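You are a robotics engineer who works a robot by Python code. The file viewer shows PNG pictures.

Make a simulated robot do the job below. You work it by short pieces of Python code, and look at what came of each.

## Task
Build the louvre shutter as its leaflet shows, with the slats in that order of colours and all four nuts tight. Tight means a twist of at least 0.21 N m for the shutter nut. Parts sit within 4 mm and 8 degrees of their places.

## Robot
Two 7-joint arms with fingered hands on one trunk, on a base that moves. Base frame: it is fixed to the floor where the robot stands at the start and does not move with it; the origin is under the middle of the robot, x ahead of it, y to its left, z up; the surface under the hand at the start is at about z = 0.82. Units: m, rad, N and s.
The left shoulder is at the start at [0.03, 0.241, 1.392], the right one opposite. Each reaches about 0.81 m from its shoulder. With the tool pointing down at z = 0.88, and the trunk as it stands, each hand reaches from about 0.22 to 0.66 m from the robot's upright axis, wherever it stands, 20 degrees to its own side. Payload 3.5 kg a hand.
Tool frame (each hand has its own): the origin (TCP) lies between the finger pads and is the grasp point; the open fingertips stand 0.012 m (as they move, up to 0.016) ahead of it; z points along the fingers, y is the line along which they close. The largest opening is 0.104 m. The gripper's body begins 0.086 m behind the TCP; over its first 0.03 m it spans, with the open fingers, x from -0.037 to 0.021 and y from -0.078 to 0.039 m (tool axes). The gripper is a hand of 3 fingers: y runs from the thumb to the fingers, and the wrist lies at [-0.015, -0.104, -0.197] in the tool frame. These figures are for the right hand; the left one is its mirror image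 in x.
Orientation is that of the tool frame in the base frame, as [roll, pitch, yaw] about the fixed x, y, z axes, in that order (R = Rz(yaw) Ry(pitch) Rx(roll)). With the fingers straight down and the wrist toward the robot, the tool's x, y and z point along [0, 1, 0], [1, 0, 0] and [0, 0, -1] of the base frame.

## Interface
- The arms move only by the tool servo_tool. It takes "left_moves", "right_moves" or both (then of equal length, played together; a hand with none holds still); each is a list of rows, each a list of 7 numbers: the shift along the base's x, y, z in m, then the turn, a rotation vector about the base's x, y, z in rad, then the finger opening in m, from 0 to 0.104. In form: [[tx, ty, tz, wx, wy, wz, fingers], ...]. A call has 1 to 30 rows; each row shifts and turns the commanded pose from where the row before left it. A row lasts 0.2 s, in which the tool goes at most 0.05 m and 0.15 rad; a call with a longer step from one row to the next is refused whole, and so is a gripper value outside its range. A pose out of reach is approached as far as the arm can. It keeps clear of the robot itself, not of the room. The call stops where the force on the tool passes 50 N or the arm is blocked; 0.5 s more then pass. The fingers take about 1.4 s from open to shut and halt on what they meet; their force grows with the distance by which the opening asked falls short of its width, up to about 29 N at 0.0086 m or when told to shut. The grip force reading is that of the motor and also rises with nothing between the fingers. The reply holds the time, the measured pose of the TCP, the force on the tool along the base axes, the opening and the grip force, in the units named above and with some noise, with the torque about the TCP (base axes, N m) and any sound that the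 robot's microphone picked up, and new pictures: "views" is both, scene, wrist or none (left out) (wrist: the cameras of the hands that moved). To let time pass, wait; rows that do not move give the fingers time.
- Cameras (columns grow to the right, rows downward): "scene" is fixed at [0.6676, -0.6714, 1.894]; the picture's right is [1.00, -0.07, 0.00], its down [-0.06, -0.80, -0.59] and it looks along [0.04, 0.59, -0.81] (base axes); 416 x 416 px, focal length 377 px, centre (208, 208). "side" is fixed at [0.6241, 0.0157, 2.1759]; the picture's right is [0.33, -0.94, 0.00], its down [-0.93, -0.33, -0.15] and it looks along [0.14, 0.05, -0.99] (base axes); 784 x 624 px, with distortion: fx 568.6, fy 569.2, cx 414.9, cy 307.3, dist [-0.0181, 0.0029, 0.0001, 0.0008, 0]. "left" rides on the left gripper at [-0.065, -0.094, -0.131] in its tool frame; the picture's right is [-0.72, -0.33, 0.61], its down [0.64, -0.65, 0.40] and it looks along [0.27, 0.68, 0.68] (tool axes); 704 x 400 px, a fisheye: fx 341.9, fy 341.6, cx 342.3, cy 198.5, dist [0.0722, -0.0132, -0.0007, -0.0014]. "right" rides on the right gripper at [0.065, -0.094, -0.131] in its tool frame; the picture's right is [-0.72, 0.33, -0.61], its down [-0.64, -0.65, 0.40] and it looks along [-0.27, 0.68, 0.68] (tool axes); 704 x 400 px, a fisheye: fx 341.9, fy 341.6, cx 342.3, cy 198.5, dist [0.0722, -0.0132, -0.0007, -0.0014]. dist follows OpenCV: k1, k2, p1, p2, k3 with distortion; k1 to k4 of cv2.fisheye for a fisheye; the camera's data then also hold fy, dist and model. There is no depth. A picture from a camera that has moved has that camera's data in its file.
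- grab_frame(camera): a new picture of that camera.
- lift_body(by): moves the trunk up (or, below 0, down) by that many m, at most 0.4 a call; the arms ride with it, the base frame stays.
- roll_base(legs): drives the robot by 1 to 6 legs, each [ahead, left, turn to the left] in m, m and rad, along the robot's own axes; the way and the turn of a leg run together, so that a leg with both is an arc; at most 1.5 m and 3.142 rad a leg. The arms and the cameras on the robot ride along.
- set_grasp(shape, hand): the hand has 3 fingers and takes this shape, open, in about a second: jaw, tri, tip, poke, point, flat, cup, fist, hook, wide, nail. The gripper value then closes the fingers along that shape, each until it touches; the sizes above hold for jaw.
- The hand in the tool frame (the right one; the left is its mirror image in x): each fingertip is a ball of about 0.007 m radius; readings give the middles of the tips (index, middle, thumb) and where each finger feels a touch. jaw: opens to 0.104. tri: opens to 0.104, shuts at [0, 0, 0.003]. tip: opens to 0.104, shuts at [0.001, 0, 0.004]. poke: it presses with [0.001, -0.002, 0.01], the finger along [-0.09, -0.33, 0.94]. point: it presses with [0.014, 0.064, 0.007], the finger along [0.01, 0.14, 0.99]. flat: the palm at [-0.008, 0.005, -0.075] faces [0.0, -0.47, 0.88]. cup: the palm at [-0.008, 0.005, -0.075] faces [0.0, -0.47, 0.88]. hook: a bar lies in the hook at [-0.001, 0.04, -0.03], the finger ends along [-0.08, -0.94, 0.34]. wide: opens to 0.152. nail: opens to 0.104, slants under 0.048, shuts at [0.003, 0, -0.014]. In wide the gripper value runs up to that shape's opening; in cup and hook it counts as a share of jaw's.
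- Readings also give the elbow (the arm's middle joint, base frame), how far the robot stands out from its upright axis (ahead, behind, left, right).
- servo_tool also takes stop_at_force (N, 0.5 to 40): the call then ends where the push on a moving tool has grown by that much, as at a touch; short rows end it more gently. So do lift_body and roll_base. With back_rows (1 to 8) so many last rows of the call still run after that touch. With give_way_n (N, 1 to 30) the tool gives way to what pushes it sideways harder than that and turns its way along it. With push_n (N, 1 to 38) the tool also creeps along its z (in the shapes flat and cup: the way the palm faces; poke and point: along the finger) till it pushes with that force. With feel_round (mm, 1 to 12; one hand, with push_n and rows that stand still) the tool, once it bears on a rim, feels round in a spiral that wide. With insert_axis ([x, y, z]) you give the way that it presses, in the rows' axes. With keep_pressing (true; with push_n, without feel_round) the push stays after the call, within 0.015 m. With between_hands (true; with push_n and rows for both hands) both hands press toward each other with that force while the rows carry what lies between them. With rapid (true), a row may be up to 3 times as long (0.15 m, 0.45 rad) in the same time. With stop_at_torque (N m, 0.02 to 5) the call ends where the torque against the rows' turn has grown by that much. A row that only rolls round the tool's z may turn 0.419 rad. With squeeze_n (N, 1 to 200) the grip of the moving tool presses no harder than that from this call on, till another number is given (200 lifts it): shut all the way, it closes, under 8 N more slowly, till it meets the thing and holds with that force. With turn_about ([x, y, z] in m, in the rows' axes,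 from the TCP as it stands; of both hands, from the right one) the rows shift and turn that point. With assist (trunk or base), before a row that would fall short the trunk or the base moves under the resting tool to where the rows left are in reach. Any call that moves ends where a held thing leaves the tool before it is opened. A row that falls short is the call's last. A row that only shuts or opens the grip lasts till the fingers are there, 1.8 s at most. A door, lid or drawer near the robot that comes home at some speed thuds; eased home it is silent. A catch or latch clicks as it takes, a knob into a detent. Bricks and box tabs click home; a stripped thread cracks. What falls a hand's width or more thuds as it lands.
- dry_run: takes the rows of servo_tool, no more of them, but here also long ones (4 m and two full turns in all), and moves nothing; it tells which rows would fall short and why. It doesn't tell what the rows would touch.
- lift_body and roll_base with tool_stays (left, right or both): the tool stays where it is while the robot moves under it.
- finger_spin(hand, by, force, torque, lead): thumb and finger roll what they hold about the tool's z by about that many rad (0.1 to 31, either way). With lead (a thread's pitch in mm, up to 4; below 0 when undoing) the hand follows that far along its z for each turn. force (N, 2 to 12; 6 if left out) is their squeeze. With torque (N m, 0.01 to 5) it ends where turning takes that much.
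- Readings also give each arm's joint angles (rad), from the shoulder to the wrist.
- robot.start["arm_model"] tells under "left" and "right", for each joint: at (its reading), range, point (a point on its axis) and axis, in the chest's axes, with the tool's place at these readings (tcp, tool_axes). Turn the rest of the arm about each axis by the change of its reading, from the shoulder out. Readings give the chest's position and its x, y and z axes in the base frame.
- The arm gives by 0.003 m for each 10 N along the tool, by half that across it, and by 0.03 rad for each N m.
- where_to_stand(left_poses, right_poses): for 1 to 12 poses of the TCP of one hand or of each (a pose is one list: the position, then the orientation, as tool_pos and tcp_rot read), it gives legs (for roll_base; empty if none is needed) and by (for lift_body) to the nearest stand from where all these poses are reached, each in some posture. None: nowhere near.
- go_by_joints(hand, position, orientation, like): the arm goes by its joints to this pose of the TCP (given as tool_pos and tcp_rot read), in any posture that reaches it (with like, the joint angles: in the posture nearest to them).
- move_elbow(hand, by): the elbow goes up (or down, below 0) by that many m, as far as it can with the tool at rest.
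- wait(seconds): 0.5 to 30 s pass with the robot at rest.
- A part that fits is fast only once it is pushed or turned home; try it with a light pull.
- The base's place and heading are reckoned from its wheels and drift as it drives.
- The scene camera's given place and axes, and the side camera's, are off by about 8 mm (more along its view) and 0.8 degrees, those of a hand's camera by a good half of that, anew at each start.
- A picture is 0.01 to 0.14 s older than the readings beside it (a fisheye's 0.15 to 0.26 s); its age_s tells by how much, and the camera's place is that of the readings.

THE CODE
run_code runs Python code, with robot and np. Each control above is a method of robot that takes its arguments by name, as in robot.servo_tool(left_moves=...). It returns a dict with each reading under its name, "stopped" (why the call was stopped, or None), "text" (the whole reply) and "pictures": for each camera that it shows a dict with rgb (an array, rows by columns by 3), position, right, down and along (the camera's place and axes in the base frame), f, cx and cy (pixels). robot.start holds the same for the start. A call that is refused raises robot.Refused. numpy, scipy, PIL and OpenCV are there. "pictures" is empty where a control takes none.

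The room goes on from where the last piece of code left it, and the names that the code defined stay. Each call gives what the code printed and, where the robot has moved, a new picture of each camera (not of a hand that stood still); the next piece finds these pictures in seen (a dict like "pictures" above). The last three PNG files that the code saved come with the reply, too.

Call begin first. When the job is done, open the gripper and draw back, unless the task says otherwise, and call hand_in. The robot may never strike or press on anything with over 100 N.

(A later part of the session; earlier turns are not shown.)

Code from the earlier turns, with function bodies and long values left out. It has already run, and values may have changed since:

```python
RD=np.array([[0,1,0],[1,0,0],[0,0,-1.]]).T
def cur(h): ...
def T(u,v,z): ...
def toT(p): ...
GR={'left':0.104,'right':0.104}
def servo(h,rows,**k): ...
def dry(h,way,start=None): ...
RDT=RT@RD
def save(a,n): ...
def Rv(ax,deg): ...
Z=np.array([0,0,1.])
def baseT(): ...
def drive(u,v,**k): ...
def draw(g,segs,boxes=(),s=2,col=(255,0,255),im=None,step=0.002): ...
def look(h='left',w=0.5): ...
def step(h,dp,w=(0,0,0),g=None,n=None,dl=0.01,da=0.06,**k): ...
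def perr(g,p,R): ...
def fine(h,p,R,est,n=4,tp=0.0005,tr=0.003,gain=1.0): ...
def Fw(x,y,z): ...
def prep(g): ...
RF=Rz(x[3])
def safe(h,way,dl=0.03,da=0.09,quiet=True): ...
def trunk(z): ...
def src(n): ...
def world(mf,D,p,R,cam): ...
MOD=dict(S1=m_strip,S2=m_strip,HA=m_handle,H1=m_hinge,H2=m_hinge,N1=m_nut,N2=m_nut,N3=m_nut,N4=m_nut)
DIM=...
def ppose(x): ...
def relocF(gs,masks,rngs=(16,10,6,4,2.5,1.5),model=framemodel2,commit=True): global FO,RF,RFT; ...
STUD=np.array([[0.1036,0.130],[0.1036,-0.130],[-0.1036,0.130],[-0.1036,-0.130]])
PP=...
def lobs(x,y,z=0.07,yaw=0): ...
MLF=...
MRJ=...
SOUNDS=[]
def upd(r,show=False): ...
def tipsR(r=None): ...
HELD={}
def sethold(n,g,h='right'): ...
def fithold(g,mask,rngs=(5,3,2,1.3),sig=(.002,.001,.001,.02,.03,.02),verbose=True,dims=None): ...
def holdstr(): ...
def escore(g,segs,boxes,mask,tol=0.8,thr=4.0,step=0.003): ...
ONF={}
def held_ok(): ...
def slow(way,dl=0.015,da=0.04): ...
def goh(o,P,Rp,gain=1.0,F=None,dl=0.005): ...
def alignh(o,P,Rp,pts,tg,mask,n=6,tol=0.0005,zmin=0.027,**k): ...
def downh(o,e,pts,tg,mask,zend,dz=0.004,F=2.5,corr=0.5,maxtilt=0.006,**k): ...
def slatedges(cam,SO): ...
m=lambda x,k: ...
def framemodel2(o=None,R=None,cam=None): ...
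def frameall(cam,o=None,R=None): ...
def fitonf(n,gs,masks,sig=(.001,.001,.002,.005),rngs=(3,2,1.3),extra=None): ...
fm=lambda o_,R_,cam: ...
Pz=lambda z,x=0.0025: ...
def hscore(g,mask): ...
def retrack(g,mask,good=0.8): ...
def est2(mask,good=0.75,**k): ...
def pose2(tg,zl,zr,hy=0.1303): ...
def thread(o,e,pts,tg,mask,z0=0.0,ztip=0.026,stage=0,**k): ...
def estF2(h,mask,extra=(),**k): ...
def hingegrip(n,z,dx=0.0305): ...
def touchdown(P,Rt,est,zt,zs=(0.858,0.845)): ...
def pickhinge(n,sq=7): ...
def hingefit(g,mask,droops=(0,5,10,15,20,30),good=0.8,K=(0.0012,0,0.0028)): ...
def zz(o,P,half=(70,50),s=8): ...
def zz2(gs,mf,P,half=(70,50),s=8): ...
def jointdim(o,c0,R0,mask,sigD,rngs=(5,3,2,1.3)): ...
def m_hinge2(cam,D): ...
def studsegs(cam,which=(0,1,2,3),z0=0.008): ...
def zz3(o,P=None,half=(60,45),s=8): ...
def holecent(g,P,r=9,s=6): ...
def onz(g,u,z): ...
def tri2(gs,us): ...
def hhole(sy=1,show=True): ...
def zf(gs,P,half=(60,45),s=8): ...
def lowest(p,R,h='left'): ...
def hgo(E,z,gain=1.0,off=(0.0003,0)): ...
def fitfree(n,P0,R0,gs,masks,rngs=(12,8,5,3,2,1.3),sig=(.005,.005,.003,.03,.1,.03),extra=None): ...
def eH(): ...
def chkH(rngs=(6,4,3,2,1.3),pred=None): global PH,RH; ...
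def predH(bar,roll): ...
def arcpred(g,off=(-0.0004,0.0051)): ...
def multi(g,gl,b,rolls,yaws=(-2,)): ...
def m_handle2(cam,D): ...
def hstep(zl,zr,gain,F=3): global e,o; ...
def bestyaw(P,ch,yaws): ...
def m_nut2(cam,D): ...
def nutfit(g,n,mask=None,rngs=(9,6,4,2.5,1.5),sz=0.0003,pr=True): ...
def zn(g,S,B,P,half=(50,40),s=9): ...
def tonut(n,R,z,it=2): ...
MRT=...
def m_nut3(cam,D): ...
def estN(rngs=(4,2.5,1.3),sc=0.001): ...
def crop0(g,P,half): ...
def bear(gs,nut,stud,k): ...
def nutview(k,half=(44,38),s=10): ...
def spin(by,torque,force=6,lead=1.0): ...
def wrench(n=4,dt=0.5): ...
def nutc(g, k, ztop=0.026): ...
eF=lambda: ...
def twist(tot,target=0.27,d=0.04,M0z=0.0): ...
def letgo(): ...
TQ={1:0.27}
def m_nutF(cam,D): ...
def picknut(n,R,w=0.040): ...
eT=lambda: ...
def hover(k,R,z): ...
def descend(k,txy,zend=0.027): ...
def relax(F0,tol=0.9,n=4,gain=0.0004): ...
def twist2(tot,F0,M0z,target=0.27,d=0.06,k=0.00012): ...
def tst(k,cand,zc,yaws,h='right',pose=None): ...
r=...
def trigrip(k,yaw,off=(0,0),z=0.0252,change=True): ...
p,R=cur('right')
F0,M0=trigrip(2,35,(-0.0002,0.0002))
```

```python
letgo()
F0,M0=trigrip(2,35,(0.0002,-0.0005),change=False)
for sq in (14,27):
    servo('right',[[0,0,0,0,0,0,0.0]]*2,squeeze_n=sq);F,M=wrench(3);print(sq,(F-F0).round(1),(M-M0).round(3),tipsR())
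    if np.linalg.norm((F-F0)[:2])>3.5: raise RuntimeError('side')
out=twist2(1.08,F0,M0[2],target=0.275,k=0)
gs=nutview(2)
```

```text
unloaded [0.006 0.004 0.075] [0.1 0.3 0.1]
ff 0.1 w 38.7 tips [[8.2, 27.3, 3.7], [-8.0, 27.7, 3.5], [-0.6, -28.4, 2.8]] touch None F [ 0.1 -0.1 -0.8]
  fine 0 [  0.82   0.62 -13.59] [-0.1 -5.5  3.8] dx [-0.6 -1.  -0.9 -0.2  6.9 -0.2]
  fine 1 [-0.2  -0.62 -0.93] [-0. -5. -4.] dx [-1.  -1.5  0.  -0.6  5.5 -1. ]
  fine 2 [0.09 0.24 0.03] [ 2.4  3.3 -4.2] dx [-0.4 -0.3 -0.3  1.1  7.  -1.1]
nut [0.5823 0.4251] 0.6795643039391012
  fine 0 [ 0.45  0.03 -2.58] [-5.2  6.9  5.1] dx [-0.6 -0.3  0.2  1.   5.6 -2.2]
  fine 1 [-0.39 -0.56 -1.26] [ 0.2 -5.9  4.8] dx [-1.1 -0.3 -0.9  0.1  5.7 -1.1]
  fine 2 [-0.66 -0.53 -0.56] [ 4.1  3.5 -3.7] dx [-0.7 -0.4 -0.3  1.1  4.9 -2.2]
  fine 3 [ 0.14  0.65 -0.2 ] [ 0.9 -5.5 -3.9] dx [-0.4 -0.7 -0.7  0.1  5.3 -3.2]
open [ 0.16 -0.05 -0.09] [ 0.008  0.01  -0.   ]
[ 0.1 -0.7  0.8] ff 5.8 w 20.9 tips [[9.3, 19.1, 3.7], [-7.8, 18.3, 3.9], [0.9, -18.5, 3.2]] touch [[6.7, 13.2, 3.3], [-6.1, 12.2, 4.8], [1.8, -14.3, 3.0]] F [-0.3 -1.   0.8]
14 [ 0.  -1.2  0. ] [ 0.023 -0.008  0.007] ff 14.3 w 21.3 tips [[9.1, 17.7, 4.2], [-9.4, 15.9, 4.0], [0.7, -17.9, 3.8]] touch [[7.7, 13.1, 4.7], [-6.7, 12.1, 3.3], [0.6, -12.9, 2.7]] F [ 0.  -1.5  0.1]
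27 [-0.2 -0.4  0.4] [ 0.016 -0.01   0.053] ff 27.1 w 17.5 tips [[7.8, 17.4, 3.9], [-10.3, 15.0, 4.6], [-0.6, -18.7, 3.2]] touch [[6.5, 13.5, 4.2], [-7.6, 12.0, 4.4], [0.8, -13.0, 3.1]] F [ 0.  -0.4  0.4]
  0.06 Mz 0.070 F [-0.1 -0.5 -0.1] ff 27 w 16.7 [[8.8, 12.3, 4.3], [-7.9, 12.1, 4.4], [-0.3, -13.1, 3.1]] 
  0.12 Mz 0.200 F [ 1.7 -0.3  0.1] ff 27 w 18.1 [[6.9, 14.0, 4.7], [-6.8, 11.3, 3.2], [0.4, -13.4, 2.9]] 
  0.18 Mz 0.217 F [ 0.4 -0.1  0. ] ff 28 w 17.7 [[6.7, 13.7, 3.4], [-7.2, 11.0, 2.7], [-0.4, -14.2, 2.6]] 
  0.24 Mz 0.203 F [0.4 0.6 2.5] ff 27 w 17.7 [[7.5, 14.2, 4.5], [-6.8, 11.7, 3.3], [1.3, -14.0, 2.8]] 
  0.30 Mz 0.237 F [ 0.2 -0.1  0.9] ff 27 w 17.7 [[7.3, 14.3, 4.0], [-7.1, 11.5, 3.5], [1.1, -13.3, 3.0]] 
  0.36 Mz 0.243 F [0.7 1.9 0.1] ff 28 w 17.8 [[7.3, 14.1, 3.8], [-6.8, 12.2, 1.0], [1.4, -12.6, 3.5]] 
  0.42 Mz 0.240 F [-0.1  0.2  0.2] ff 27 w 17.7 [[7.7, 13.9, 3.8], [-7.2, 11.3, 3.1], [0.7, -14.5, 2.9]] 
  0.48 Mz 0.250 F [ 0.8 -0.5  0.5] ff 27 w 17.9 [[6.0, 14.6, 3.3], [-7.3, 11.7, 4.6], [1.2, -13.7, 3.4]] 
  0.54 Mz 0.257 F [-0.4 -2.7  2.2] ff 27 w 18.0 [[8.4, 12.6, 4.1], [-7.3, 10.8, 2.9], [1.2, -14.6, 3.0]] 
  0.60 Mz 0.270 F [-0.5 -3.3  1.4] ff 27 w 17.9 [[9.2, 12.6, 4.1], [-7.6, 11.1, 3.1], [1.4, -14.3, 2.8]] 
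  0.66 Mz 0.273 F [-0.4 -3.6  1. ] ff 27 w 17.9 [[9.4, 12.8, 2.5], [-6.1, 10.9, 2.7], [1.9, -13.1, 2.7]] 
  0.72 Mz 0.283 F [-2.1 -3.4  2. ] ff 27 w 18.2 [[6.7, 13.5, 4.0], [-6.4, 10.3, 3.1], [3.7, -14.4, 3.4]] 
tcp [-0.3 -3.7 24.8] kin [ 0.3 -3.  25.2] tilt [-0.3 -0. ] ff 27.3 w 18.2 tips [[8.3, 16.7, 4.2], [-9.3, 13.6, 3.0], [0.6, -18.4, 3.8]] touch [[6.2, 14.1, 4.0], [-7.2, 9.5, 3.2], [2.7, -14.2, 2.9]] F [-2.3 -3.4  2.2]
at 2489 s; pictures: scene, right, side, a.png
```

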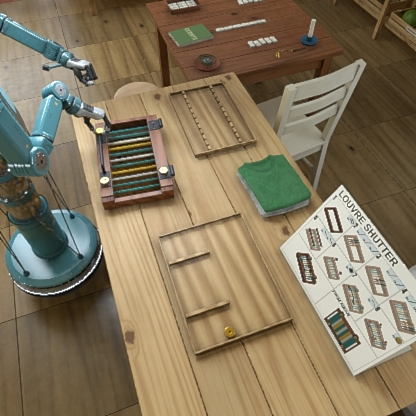

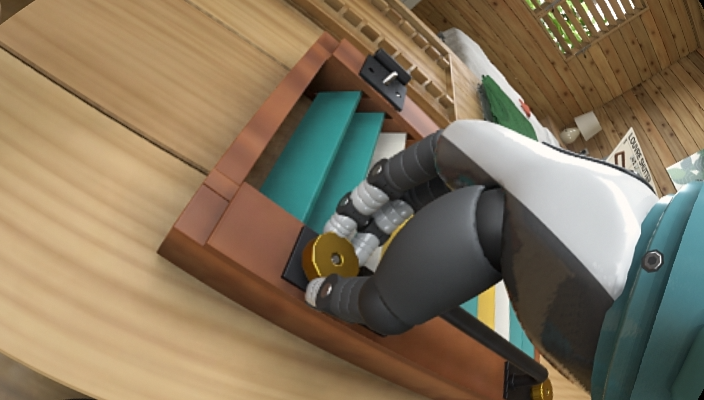

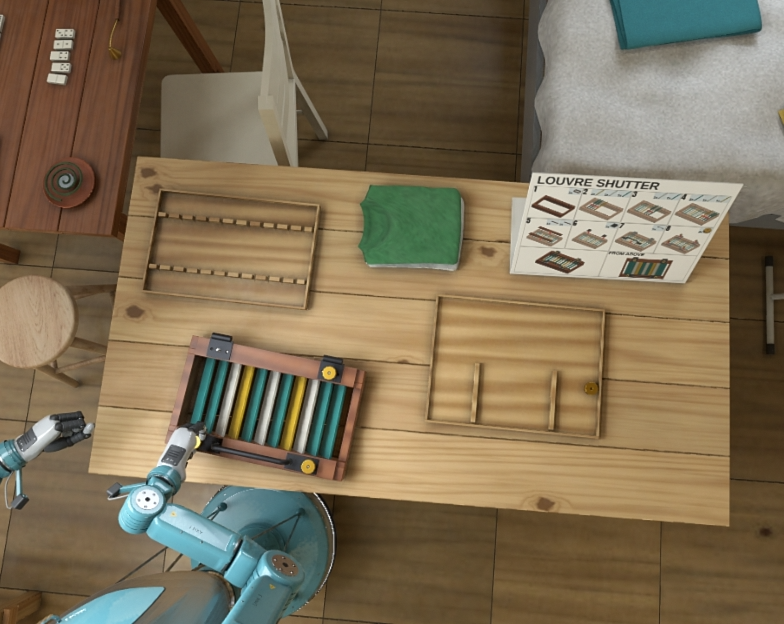

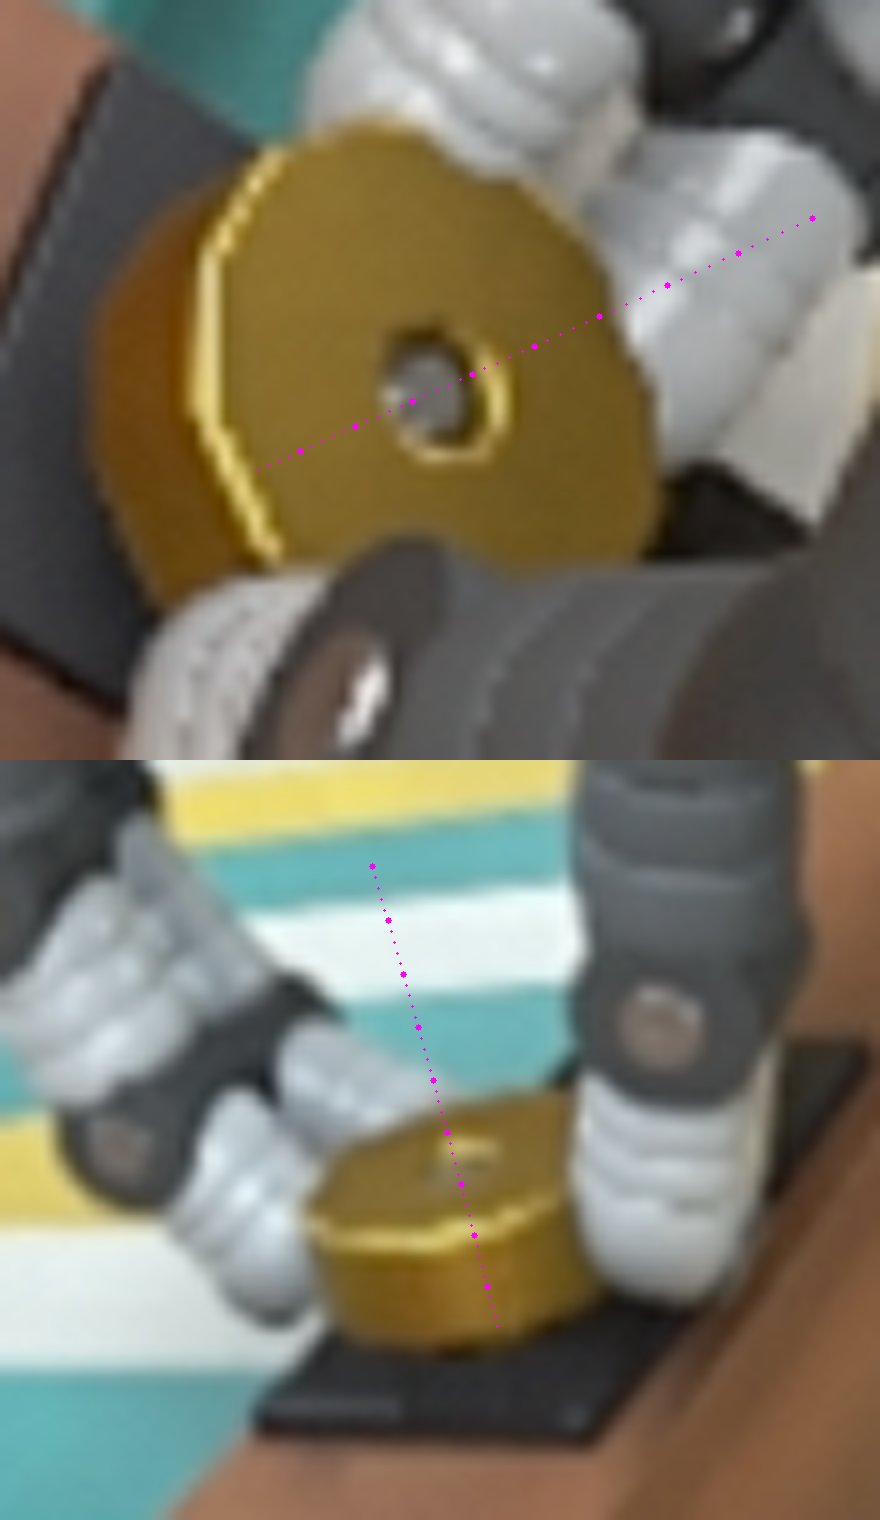

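```python
F,M=wrench(5);print('held',(M-M0).round(3),(F-F0).round(1));TQ[2]=round(float((M-M0)[2]),3)
letgo();print(wrench(5));print(TQ)
ONF['N2']=(STUD[2][0],STUD[2][1],0.0160,0)
safe('right',[(Fw(-0.09,0.12,0.085),RDT),(Fw(-0.03,0.02,0.13),RDT)],dl=0.02,da=0.08)
g=look('right');gl=look('left')
ims=relocF([g,gl],[MRJ,MLF],model=fm,rngs=(5,4,3,2,1.5),commit=True)
save(np.vstack(ims),'a.png')
```

```text
held [0.017 0.023 0.154] [-2.4 -3.2  2. ]
unloaded [-0.006  0.031  0.09 ] [-0.4 -2.7  1.4]
ff 0.0 w 39.3 tips [[7.8, 27.6, 4.7], [-9.3, 27.9, 3.5], [0.1, -28.9, 3.4]] touch None F [-0.4 -0.6  0.4]
(array([ 0.0521,  0.0297, -0.054 ]), array([-0.005 ,  0.0087,  0.014 ]))
{1: 0.27, 3: 0.275, 2: 0.154}
efit n 2778 med px 0.33 inl 0.76
[0.26 0.23 0.22] -0.061 [[ 0.   0.1  0.2 -2.1 11.7  0.8]
 [-0.  -0.1 -0.3  0.9  6.5 -0.9]]
at 2503 s; pictures: scene, right, side, a.png
```

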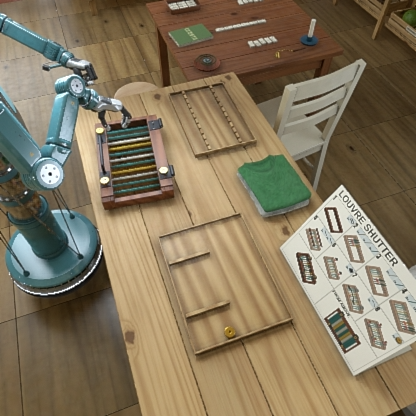

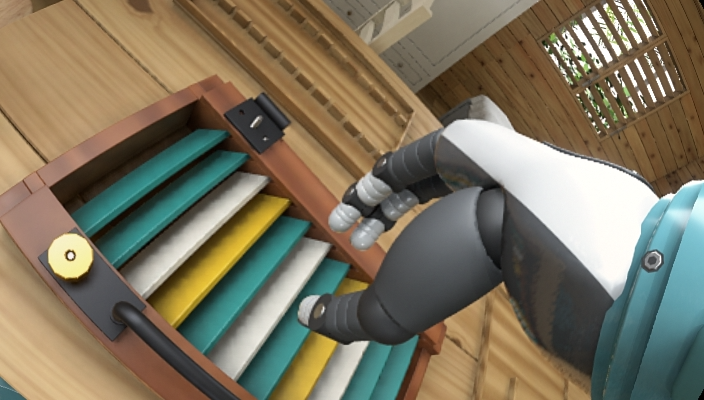

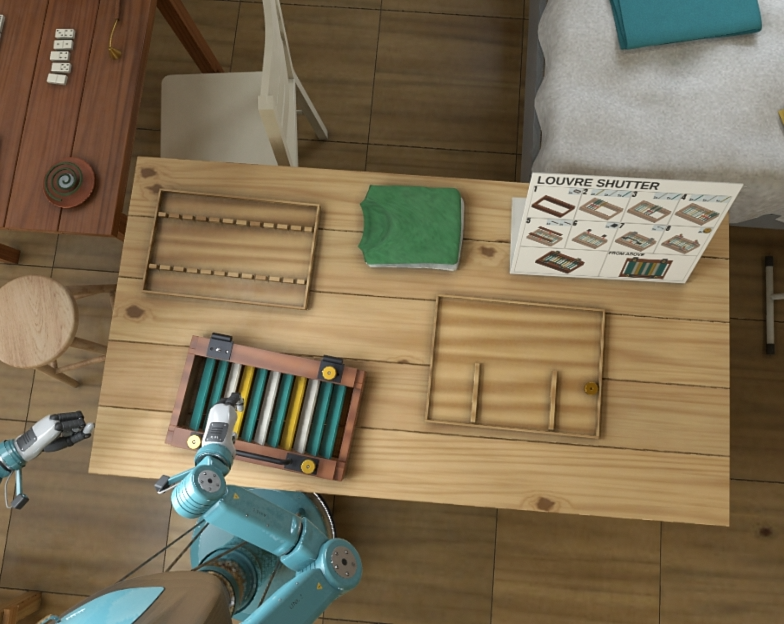

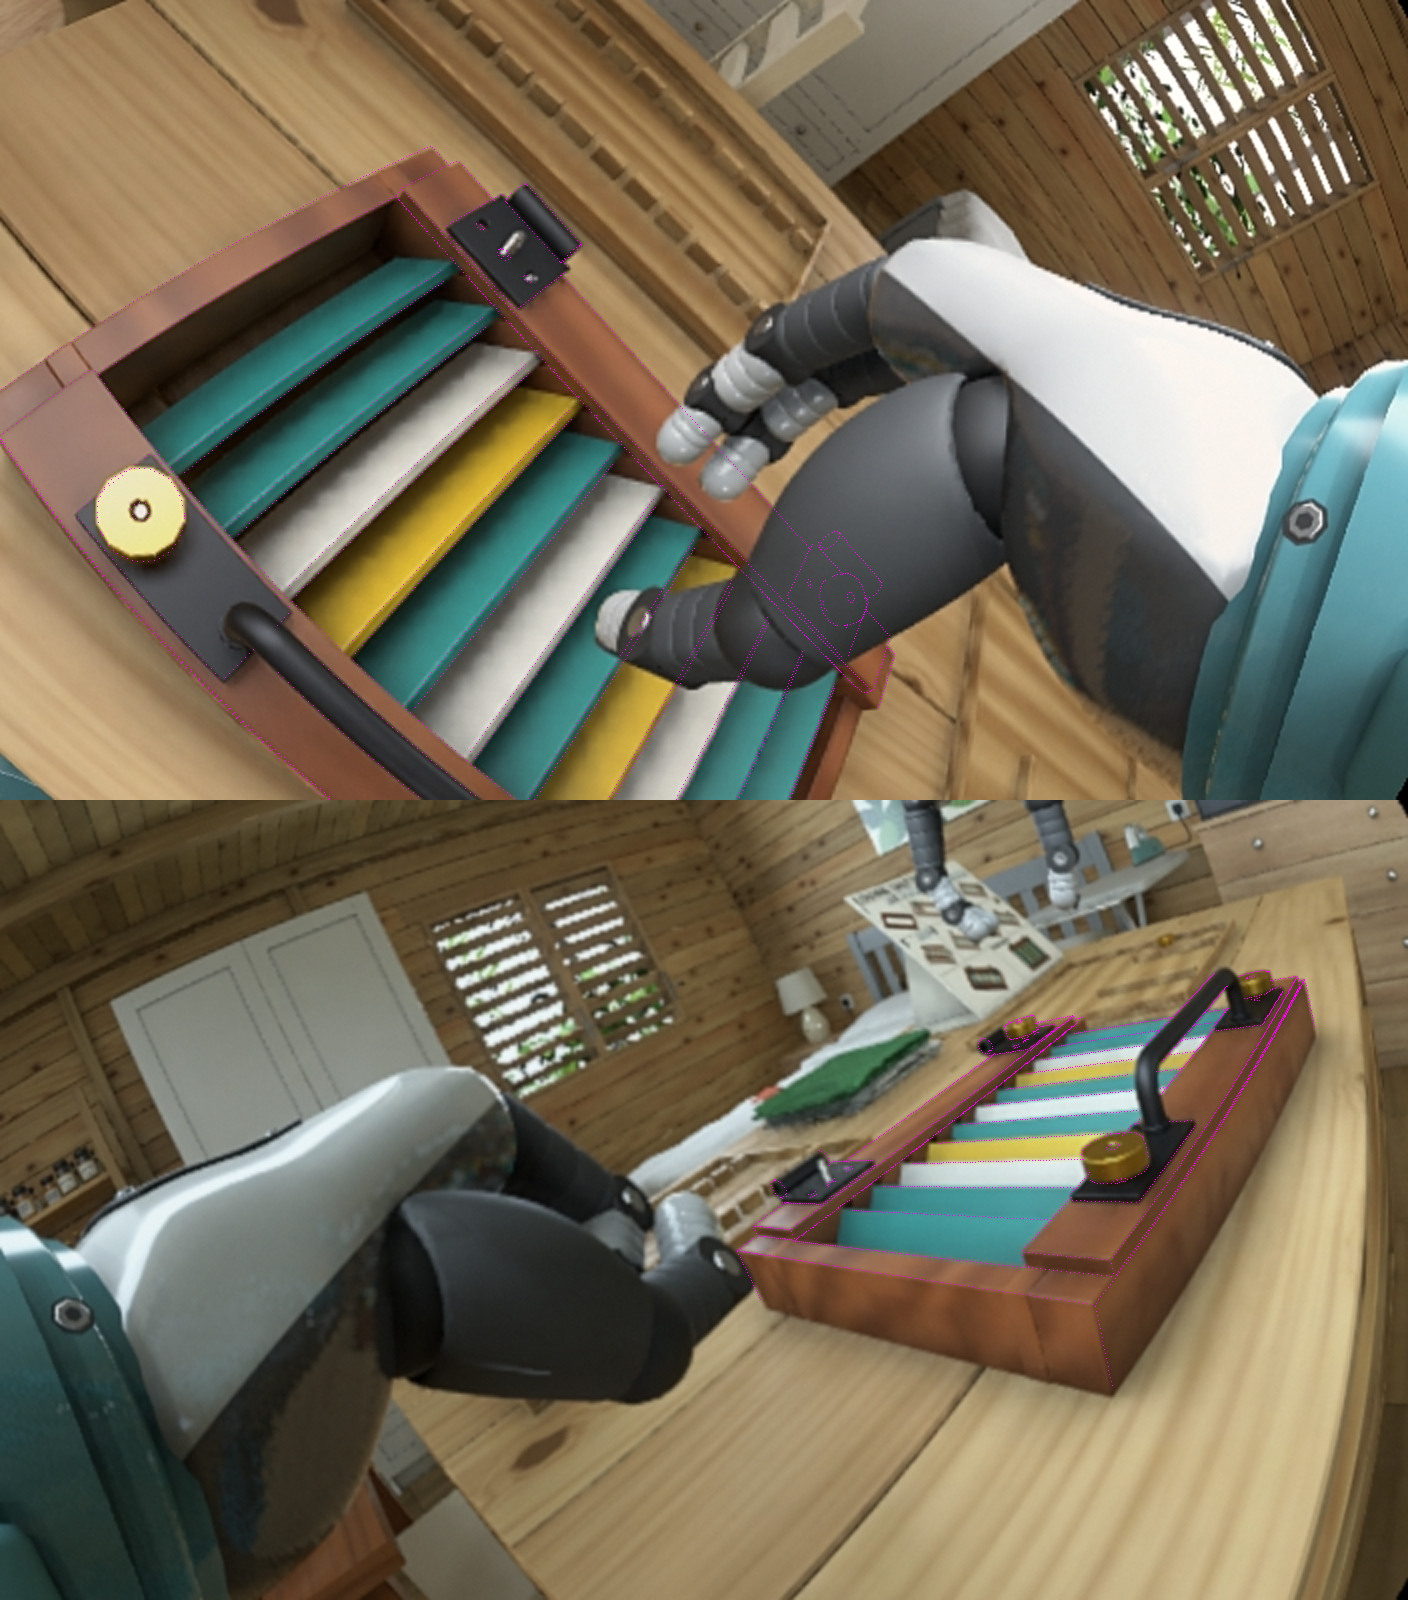

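```python
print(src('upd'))
R=RF@Rv(Z,20)@RD
safe('right',[(Fw(-0.09,0.12,0.09),R)],dl=0.02,da=0.08)
F0,M0=trigrip(2,20,(0.0002,0.0002),change=False)
for sq in (14,27):
    servo('right',[[0,0,0,0,0,0,0.0]]*2,squeeze_n=sq);F,M=wrench(3);print(sq,(F-F0).round(1),(M-M0).round(3),tipsR())
    if np.linalg.norm((F-F0)[:2])>3.5: raise RuntimeError('side')
out=twist2(0.36,F0,M0[2],target=0.265,k=0,d=0.03)
F,M=wrench(4);print('held',(M-M0).round(3),(F-F0).round(1))
letgo()
```

```text
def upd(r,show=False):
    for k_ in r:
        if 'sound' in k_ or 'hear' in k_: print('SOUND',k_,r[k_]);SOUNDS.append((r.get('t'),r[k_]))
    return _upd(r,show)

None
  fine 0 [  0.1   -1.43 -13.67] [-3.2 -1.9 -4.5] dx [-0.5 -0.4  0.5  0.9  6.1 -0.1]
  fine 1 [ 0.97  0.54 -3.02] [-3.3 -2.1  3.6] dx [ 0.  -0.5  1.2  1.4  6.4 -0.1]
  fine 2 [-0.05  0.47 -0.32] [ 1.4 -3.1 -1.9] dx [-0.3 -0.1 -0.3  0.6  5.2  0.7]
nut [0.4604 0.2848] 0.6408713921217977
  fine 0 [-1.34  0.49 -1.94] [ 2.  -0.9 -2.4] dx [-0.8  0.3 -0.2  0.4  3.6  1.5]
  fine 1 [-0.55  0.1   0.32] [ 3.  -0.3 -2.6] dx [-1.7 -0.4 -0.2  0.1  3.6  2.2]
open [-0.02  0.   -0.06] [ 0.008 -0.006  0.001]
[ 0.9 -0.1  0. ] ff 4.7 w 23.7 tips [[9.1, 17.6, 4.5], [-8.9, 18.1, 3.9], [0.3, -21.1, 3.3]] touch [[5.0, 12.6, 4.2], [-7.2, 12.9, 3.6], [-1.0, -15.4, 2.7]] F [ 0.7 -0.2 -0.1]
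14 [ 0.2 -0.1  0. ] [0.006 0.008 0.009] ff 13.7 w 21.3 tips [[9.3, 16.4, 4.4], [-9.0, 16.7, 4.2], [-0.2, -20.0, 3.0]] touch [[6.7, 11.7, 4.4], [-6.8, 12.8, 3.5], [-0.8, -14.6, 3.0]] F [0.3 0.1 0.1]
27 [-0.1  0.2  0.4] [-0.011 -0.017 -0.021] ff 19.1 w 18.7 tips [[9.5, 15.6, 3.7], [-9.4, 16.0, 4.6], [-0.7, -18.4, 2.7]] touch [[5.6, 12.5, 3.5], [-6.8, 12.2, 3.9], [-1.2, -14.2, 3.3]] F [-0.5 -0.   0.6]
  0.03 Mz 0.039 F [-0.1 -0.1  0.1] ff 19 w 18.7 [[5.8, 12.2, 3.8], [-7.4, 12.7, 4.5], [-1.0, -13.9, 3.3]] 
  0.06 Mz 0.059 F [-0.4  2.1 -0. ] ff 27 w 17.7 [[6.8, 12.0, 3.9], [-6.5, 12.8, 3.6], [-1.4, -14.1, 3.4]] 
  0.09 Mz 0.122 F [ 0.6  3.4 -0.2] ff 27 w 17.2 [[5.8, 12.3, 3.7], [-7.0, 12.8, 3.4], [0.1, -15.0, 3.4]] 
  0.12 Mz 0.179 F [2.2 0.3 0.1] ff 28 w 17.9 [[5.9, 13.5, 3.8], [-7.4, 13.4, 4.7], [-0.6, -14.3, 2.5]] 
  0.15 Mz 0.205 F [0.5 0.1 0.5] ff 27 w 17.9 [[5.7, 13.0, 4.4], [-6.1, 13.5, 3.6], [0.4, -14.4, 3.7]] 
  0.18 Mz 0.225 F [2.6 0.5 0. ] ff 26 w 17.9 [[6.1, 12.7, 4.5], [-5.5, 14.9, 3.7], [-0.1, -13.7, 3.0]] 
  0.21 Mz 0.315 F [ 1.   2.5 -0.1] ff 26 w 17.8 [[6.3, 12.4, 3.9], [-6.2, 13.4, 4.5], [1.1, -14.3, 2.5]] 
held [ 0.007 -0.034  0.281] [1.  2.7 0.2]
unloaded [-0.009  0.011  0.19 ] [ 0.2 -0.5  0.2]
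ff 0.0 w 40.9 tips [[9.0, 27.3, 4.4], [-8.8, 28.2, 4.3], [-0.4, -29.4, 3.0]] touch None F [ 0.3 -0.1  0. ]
at 2547 s; pictures: scene, right, side
```

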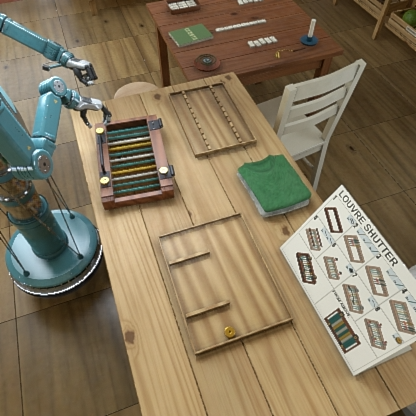

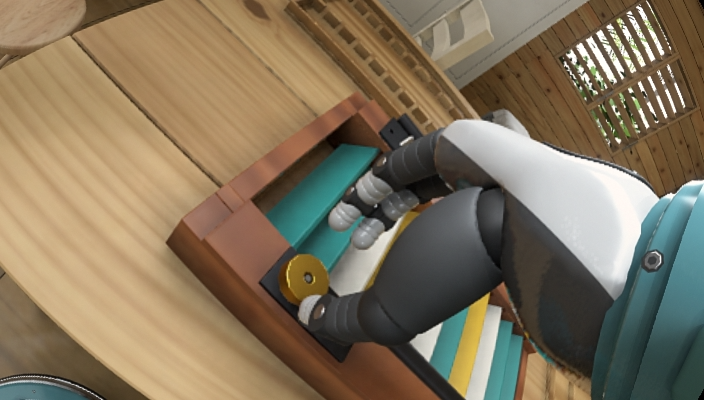

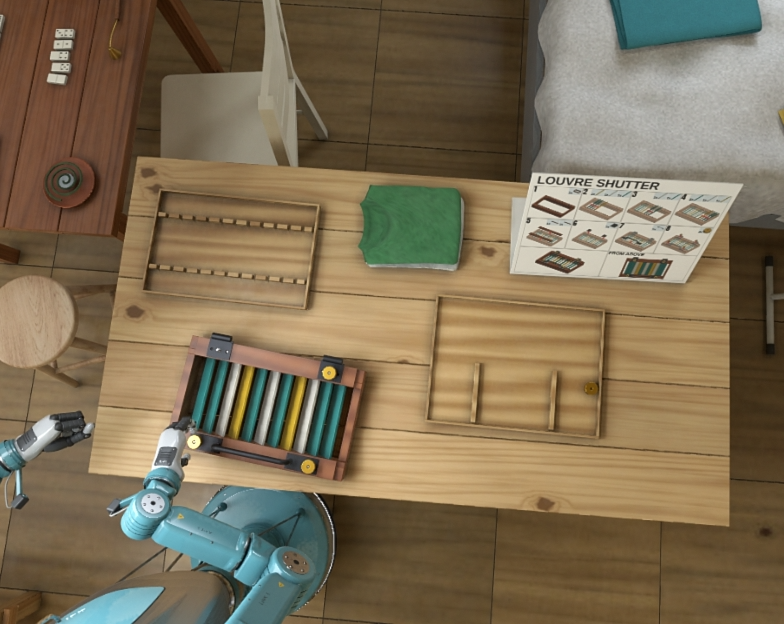

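```python
TQ[2]=0.281;print(SOUNDS)
safe('right',[(Fw(-0.09,0.12,0.09),RDT),(Fw(-0.02,0.0,0.135),RDT)],dl=0.02,da=0.08)
upd(robot.set_grasp(shape='tip',hand='right'));servo('right',[[0,0,0,0,0,0,0.040]]*3,squeeze_n=6);GR['right']=0.040
safe('left',[lobs(-0.10,0.32,0.19)],dl=0.02)
print(baseT(),toT(cur('right')[0]),toT(cur('left')[0]))
drive(0.125,0.0);trunk(1.32)
print(baseT(),toT(cur('right')[0]),toT(cur('left')[0]))
n='N4'
print(dry('right',[(T(PP[n][0],PP[n][1],0.96),RDT),(T(PP[n][0],PP[n][1],0.84),RDT)]))
safe('right',[(T(PP[n][0],PP[n][1],0.96),RDT),(T(PP[n][0],PP[n][1],0.885),RDT)],dl=0.025)
g=look('right');S,B=nutfit(g,n)
save(draw(g,S,B),'a.png')
```

```text
[]
[ 0.0651  0.337  20.2369] [0.5263 0.1988 0.9994] [0.4905 0.5276 1.0565]
base [ 0.1289 -0.001  19.8358]
chest [0.1419, 0.0407, 1.3192]
[ 0.1289 -0.0012 19.8358] [ 0.5849 -0.1428  0.9745] [0.5499 0.1862 1.0301]
every row is in reach
right fingertips at the last pose, as now bent (base frame): [[0.782, -0.351, 0.835], [0.755, -0.368, 0.886], [0.729, -0.366, 0.836]]
move right err 0.0043 0.006 right T [ 0.6392 -0.5422  0.9563] rpy [ 3.137 -0.001  1.829] F [-0.2  0.3  1. ] w 0.0407 ff 0.0 q [-0.368, 0.82, 0.82, 1.443, 1.059, -1.077, -0.321]
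   N4 0.20 [ 636.6 -546.1  832.1] moved [-0.4 -3.5  0.1]
at 2564 s; pictures: scene, right, left, side, a.png
```

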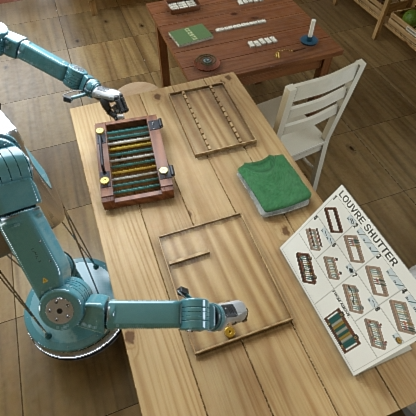

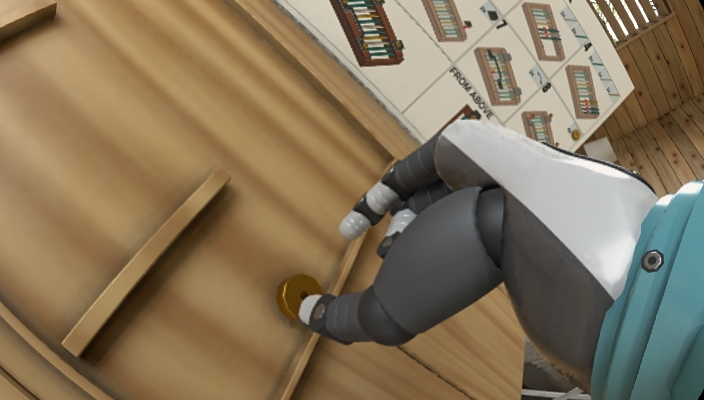

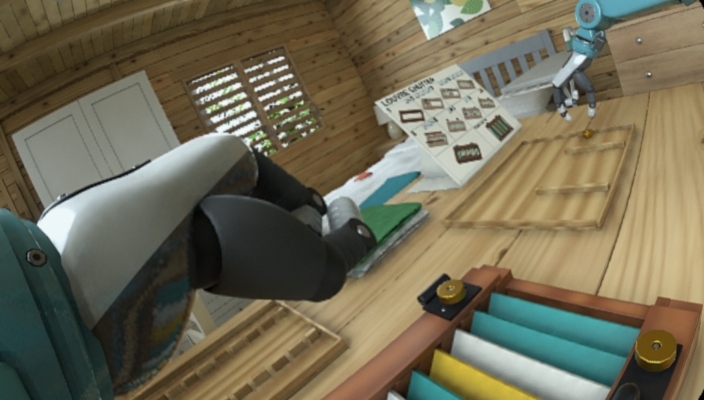

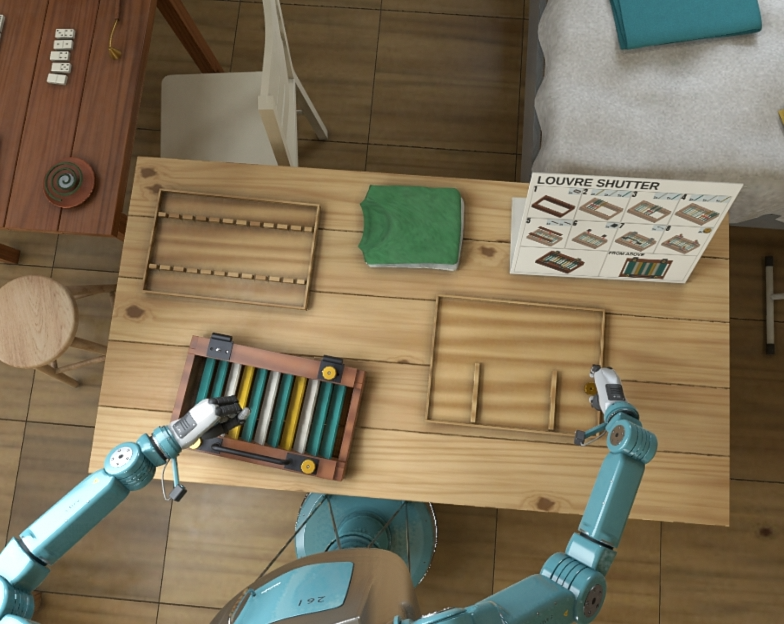

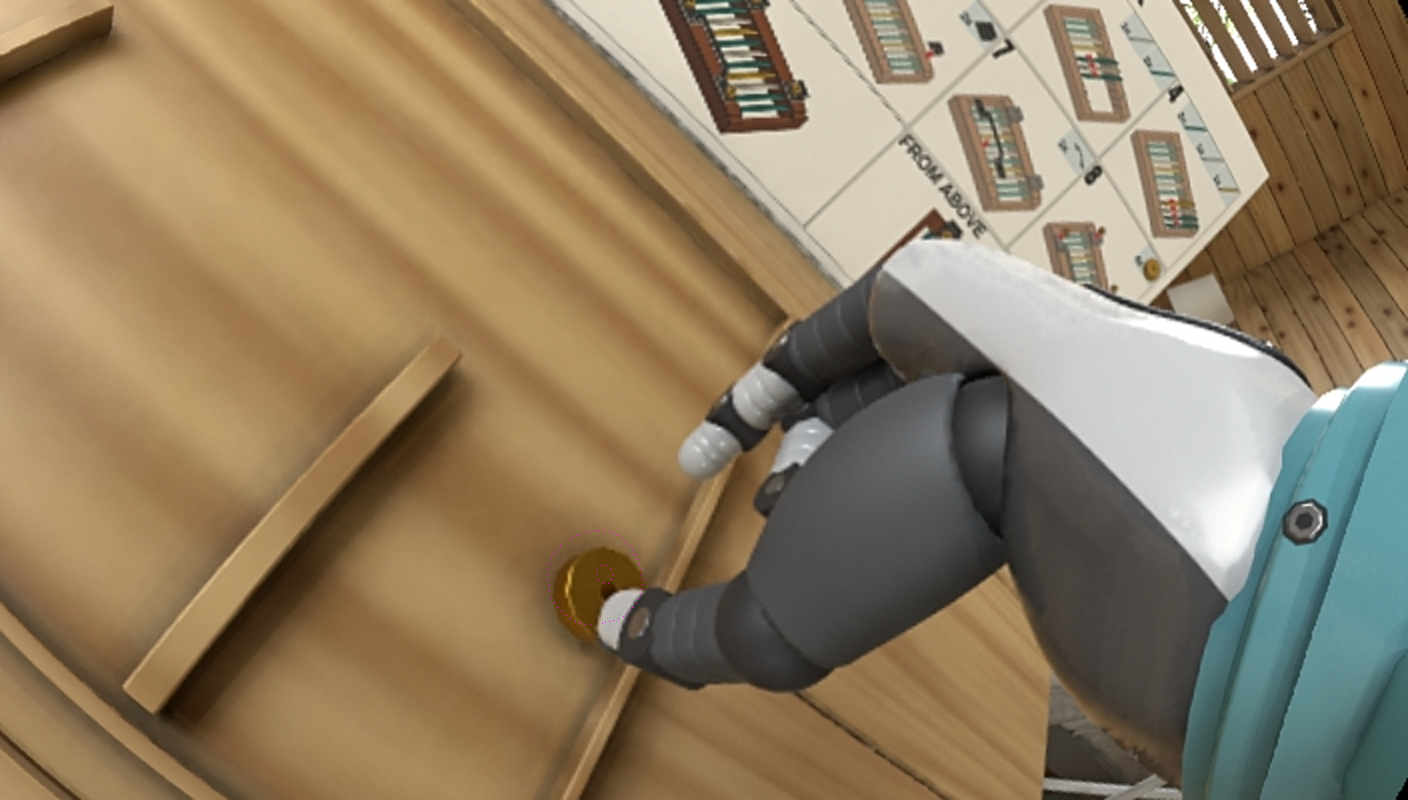

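```python
n='N4';gg=dict(g,f32b=prep(g));q=np.array(PP[n],float);best=[]
for du in np.arange(-0.012,0.0121,0.001):
    for dv in np.arange(-0.012,0.0121,0.001):
        S,B=world(MOD[n],DIM[n],*ppose(np.r_[q[:3]+[du,dv,0],0]),g['position']);best.append((escore(gg,S,B,MRJ),du,dv))
best.sort(reverse=True);print(np.round(best[:4],4))
PP[n][0]+=best[0][1];PP[n][1]+=best[0][2];PP[n][2]=0.8324
S,B=nutfit(g,n,rngs=(3,2,1.5))
safe('right',[(T(PP[n][0],PP[n][1],0.875),RDT)],dl=0.005)
g=look('right');S,B=nutfit(g,n,rngs=(5,3,2,1.5))
save(draw(g,S,B)[380:720,440:900].repeat(2,0).repeat(2,1),'a.png')
```

```text
[[ 1.     -0.004  -0.004 ]
 [ 0.6877 -0.004  -0.005 ]
 [ 0.6156  0.     -0.007 ]
 [ 0.5354  0.     -0.008 ]]
   N4 1.00 [ 632.6 -550.2  832.3] moved [-0.  -0.1 -0.1]
   N4 0.94 [ 633.5 -550.1  832.4] moved [0.9 0.1 0. ]
at 2565 s; pictures: scene, right, side, a.png
```

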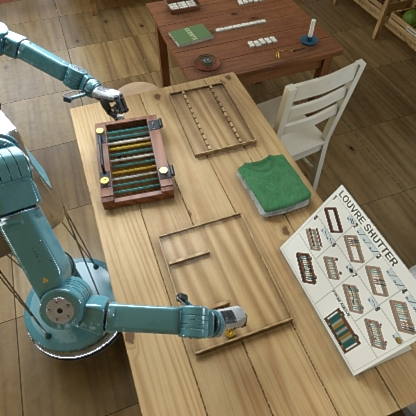

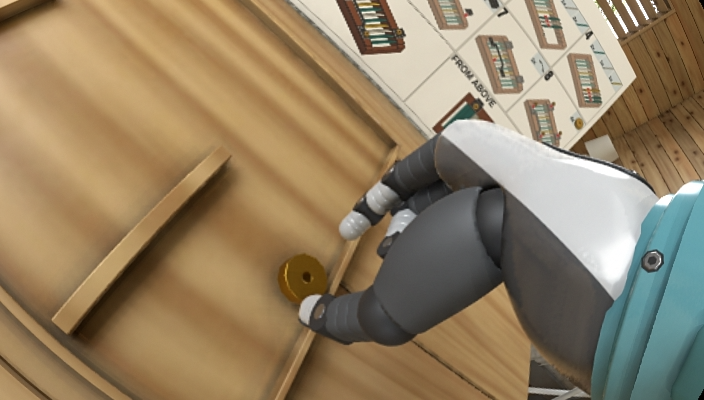

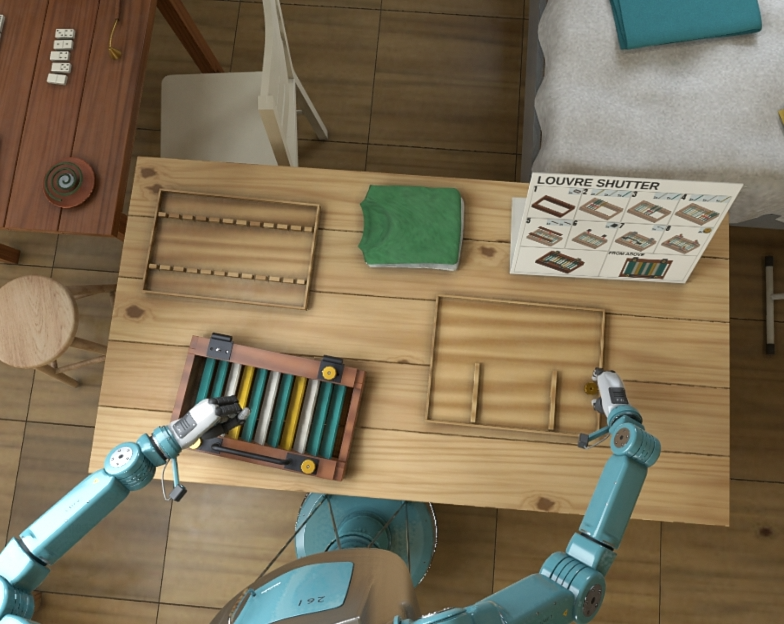

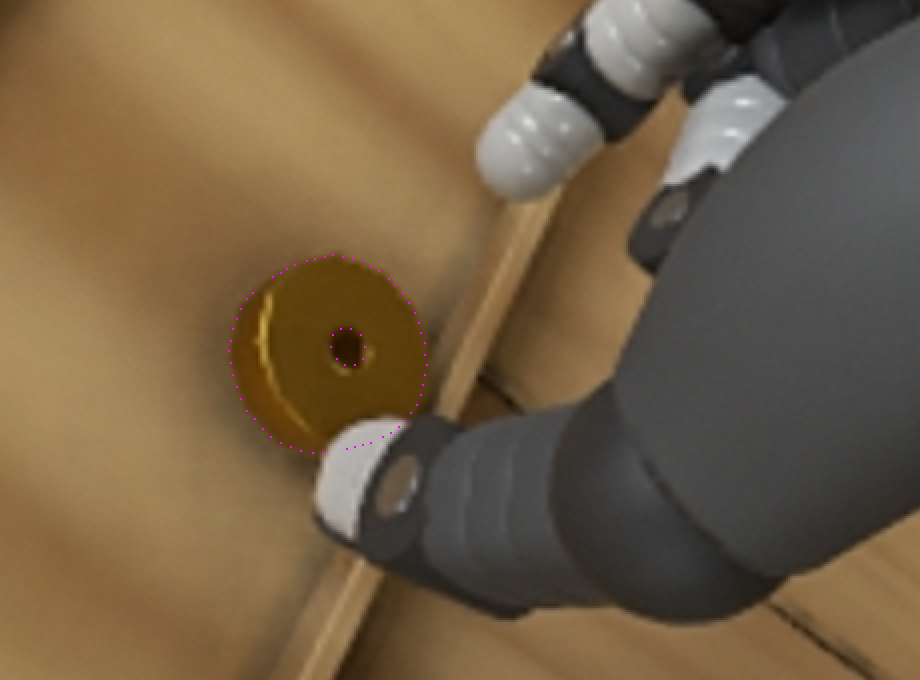

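```python
def picknut2(n,R,w=0.040,z=0.8407):
    servo('right',[[0,0,0,0,0,0,w]]*2)
    tonut(n,R,0.858,3);tonut(n,R,z,3);print(toT(cur('right')[0]),tipsR())
    g=look('right');S,B=nutfit(g,n);c=g['R'].T@(T(*PP[n][:3])-g['p']);print('c',(c*1000).round(1))
    for i in range(2):
        if abs(c[0])>0.001:
            step('right',g['R']@np.array([c[0]*0.8,0,0]),dl=0.001,stop_at_force=2);g=look('right');S,B=nutfit(g,n);c=g['R'].T@(T(*PP[n][:3])-g['p']);print('c',(c*1000).round(1))
    servo('right',[[0,0,0,0,0,0,0.034],[0,0,0,0,0,0,0.0],[0,0,0,0,0,0,0.0]],squeeze_n=6);g=look('right');print(tipsR())
    S,B=nutfit(g,n,mask=MRT,rngs=(5,3,2,1.3));HELD.clear();sethold(n,g);HELD['R']=RD.T.copy();HELD['R0']=RD.T.copy();print(holdstr());PP.pop(n)
    step('right',[0,0,0.018],dl=0.003);g=look('right',1.0);print(tipsR());held_ok()
    im=fithold(g,MRT,sig=(.001,.001,.0007,.03,.05,.001));save(im[380:720,480:900].repeat(2,0).repeat(2,1),'a.png')
picknut2('N4',RDT)
```

```text
N4 0.94 [ 633.7 -550.2  832.4] moved [ 0.1 -0.1  0. ]
   err [  2.   -0.6 -18. ] [-0. -4. -4.]
   N4 0.94 [ 633.5 -551.2  832.5] moved [-0.2 -1.   0.1]
   err [ 0.1  1.2 -0.4] [ 0.  6. -2.]
   N4 0.94 [ 633.8 -550.8  832.4] moved [ 0.4  0.4 -0. ]
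   err [-0.3 -1.   0.3] [-0. -3.  7.]
   N4 0.88 [ 633.9 -550.4  832.5] moved [0.1 0.4 0.1]
   err [  0.1  -0.  -17.3] [-1. -2. -3.]
   N4 0.79 [ 633.6 -551.1  832.4] moved [-0.4 -0.7  0. ]
   err [0.1 0.2 0.8] [-1.  6. -2.]
   N4 0.76 [ 633.2 -550.6  832.8] moved [-0.4  0.4  0.4]
   err [ 0.3  0.2 -0.5] [-0. -2.  7.]
[ 0.6321 -0.5511  0.8412] ff 0.0 w 40.7 tips [[0.3, 26.8, 3.8], [-9.7, -2.8, -47.1], [0.3, -28.5, 2.9]] touch None F [-0.4 -0.1  0. ]
   N4 0.74 [ 633.  -550.7  832.7] moved [-0.1 -0.1  0.3]
c [0.2 0.1 8.8]
ff 6.0 w 25.4 tips [[0.0, 19.7, 3.5], [-8.5, -4.6, -58.0], [0.2, -19.8, 2.3]] touch [[0.3, 14.9, 4.1], None, [0.7, -13.0, 3.1]] F [-0.1 -0.1  0.4]
   N4 0.91 [ 632.8 -550.5  832.4] moved [-0.3  0.2 -0. ]
c [ 0.3 -0.1  8.8] rot [0. 0. 0.]
ff 6.5 w 25.4 tips [[0.0, 19.7, 3.5], [-9.4, -3.3, -58.4], [0.2, -19.8, 2.3]] touch [[0.1, 15.0, 4.4], None, [0.8, -13.1, 2.5]] F [ 0.1  0.2 -0.8]
efit n 24 med px 0.39 inl 0.79
  held c [-0.   0.2  8.9] rot [-1.54 -2.3  -0.  ]
at 2579 s; pictures: scene, right, side, a.png
```

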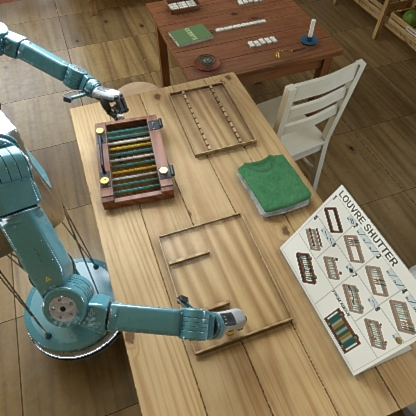

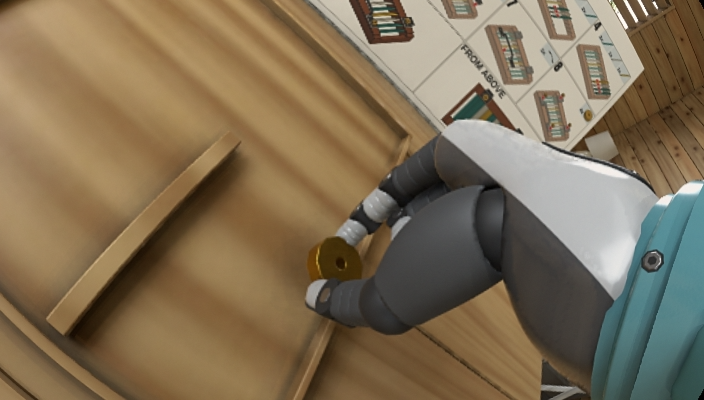

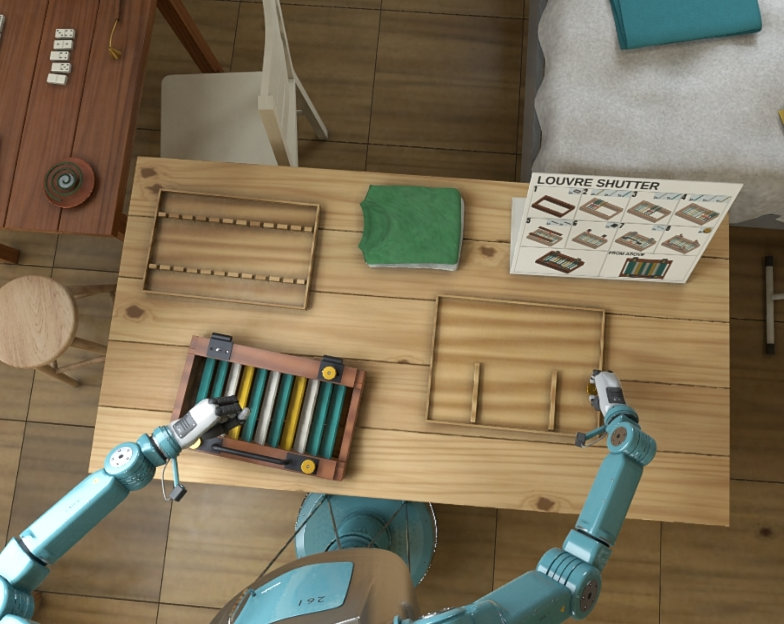

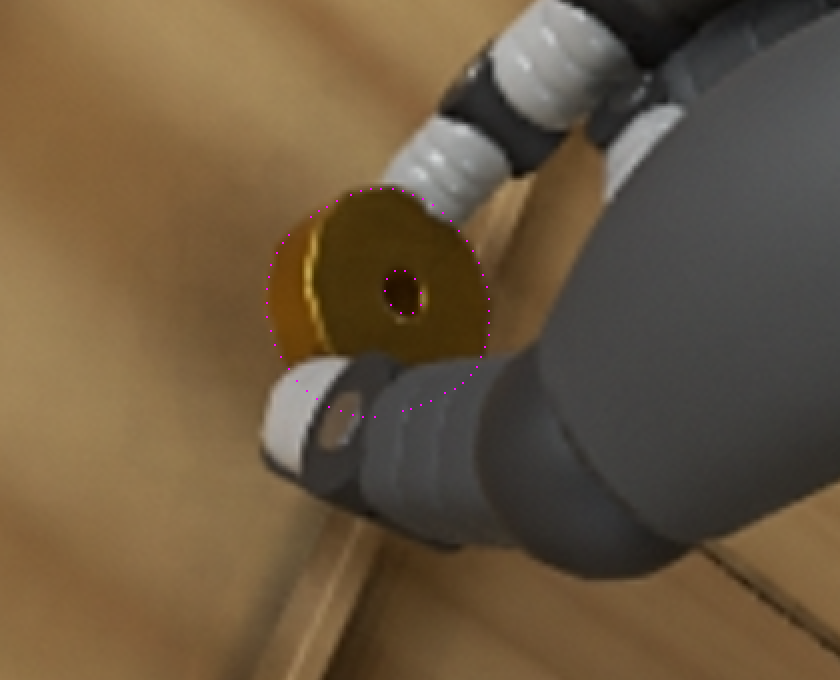

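```python
p,R=cur('right');slow([(p+[0,0,0.06],R),(T(0.61,-0.37,0.975),RDT),(T(0.62,-0.12,0.985),Rv(Z,35)@RDT)],dl=0.015)
trunk(1.335);drive(0.10,0.31);held_ok()
print(baseT(),toT(cur('right')[0]),toT(cur('left')[0]))
safe('left',[lobs(0.02,0.32,0.16),lobs(0.04,0.31,0.08)],dl=0.02)
RN=RF@Rv(Z,90)@RD
slow([(Fw(0.09,0.08,0.11),RN),(Fw(*STUD[0],0.085),RN)],dl=0.012)
g=look('right');gl=look('left')
ims=relocF([g,gl],[MRT,MLF],model=fm,rngs=(8,6,4,3,2,1.5),commit=False)
save(np.vstack(ims),'a.png');print(tipsR())
```

```text
chest [0.1399, 0.0415, 1.3348]
base [ 0.1053  0.3177 19.4348]
[ 0.1053  0.3177 19.4348] [0.5956 0.1977 1.0011] [0.5263 0.5041 1.0465]
efit n 1747 med px 0.30 inl 0.74
[ 2.64 -0.82  1.07] -0.224 [[-0.3  0.5  1.2  5.8  3.4  4.1]
 [ 0.2 -0.5 -1.7 -3.9  5.4 -4. ]]
ff 5.9 w 23.3 tips [[1.2, 19.8, 4.0], [-9.4, -3.3, -58.4], [-0.1, -19.4, 3.1]] touch [[0.1, 14.8, 4.6], None, [1.2, -12.6, 3.0]] F [ 0.3  0.3 -0.5]
at 2600 s; pictures: scene, right, left, side, a.png
```

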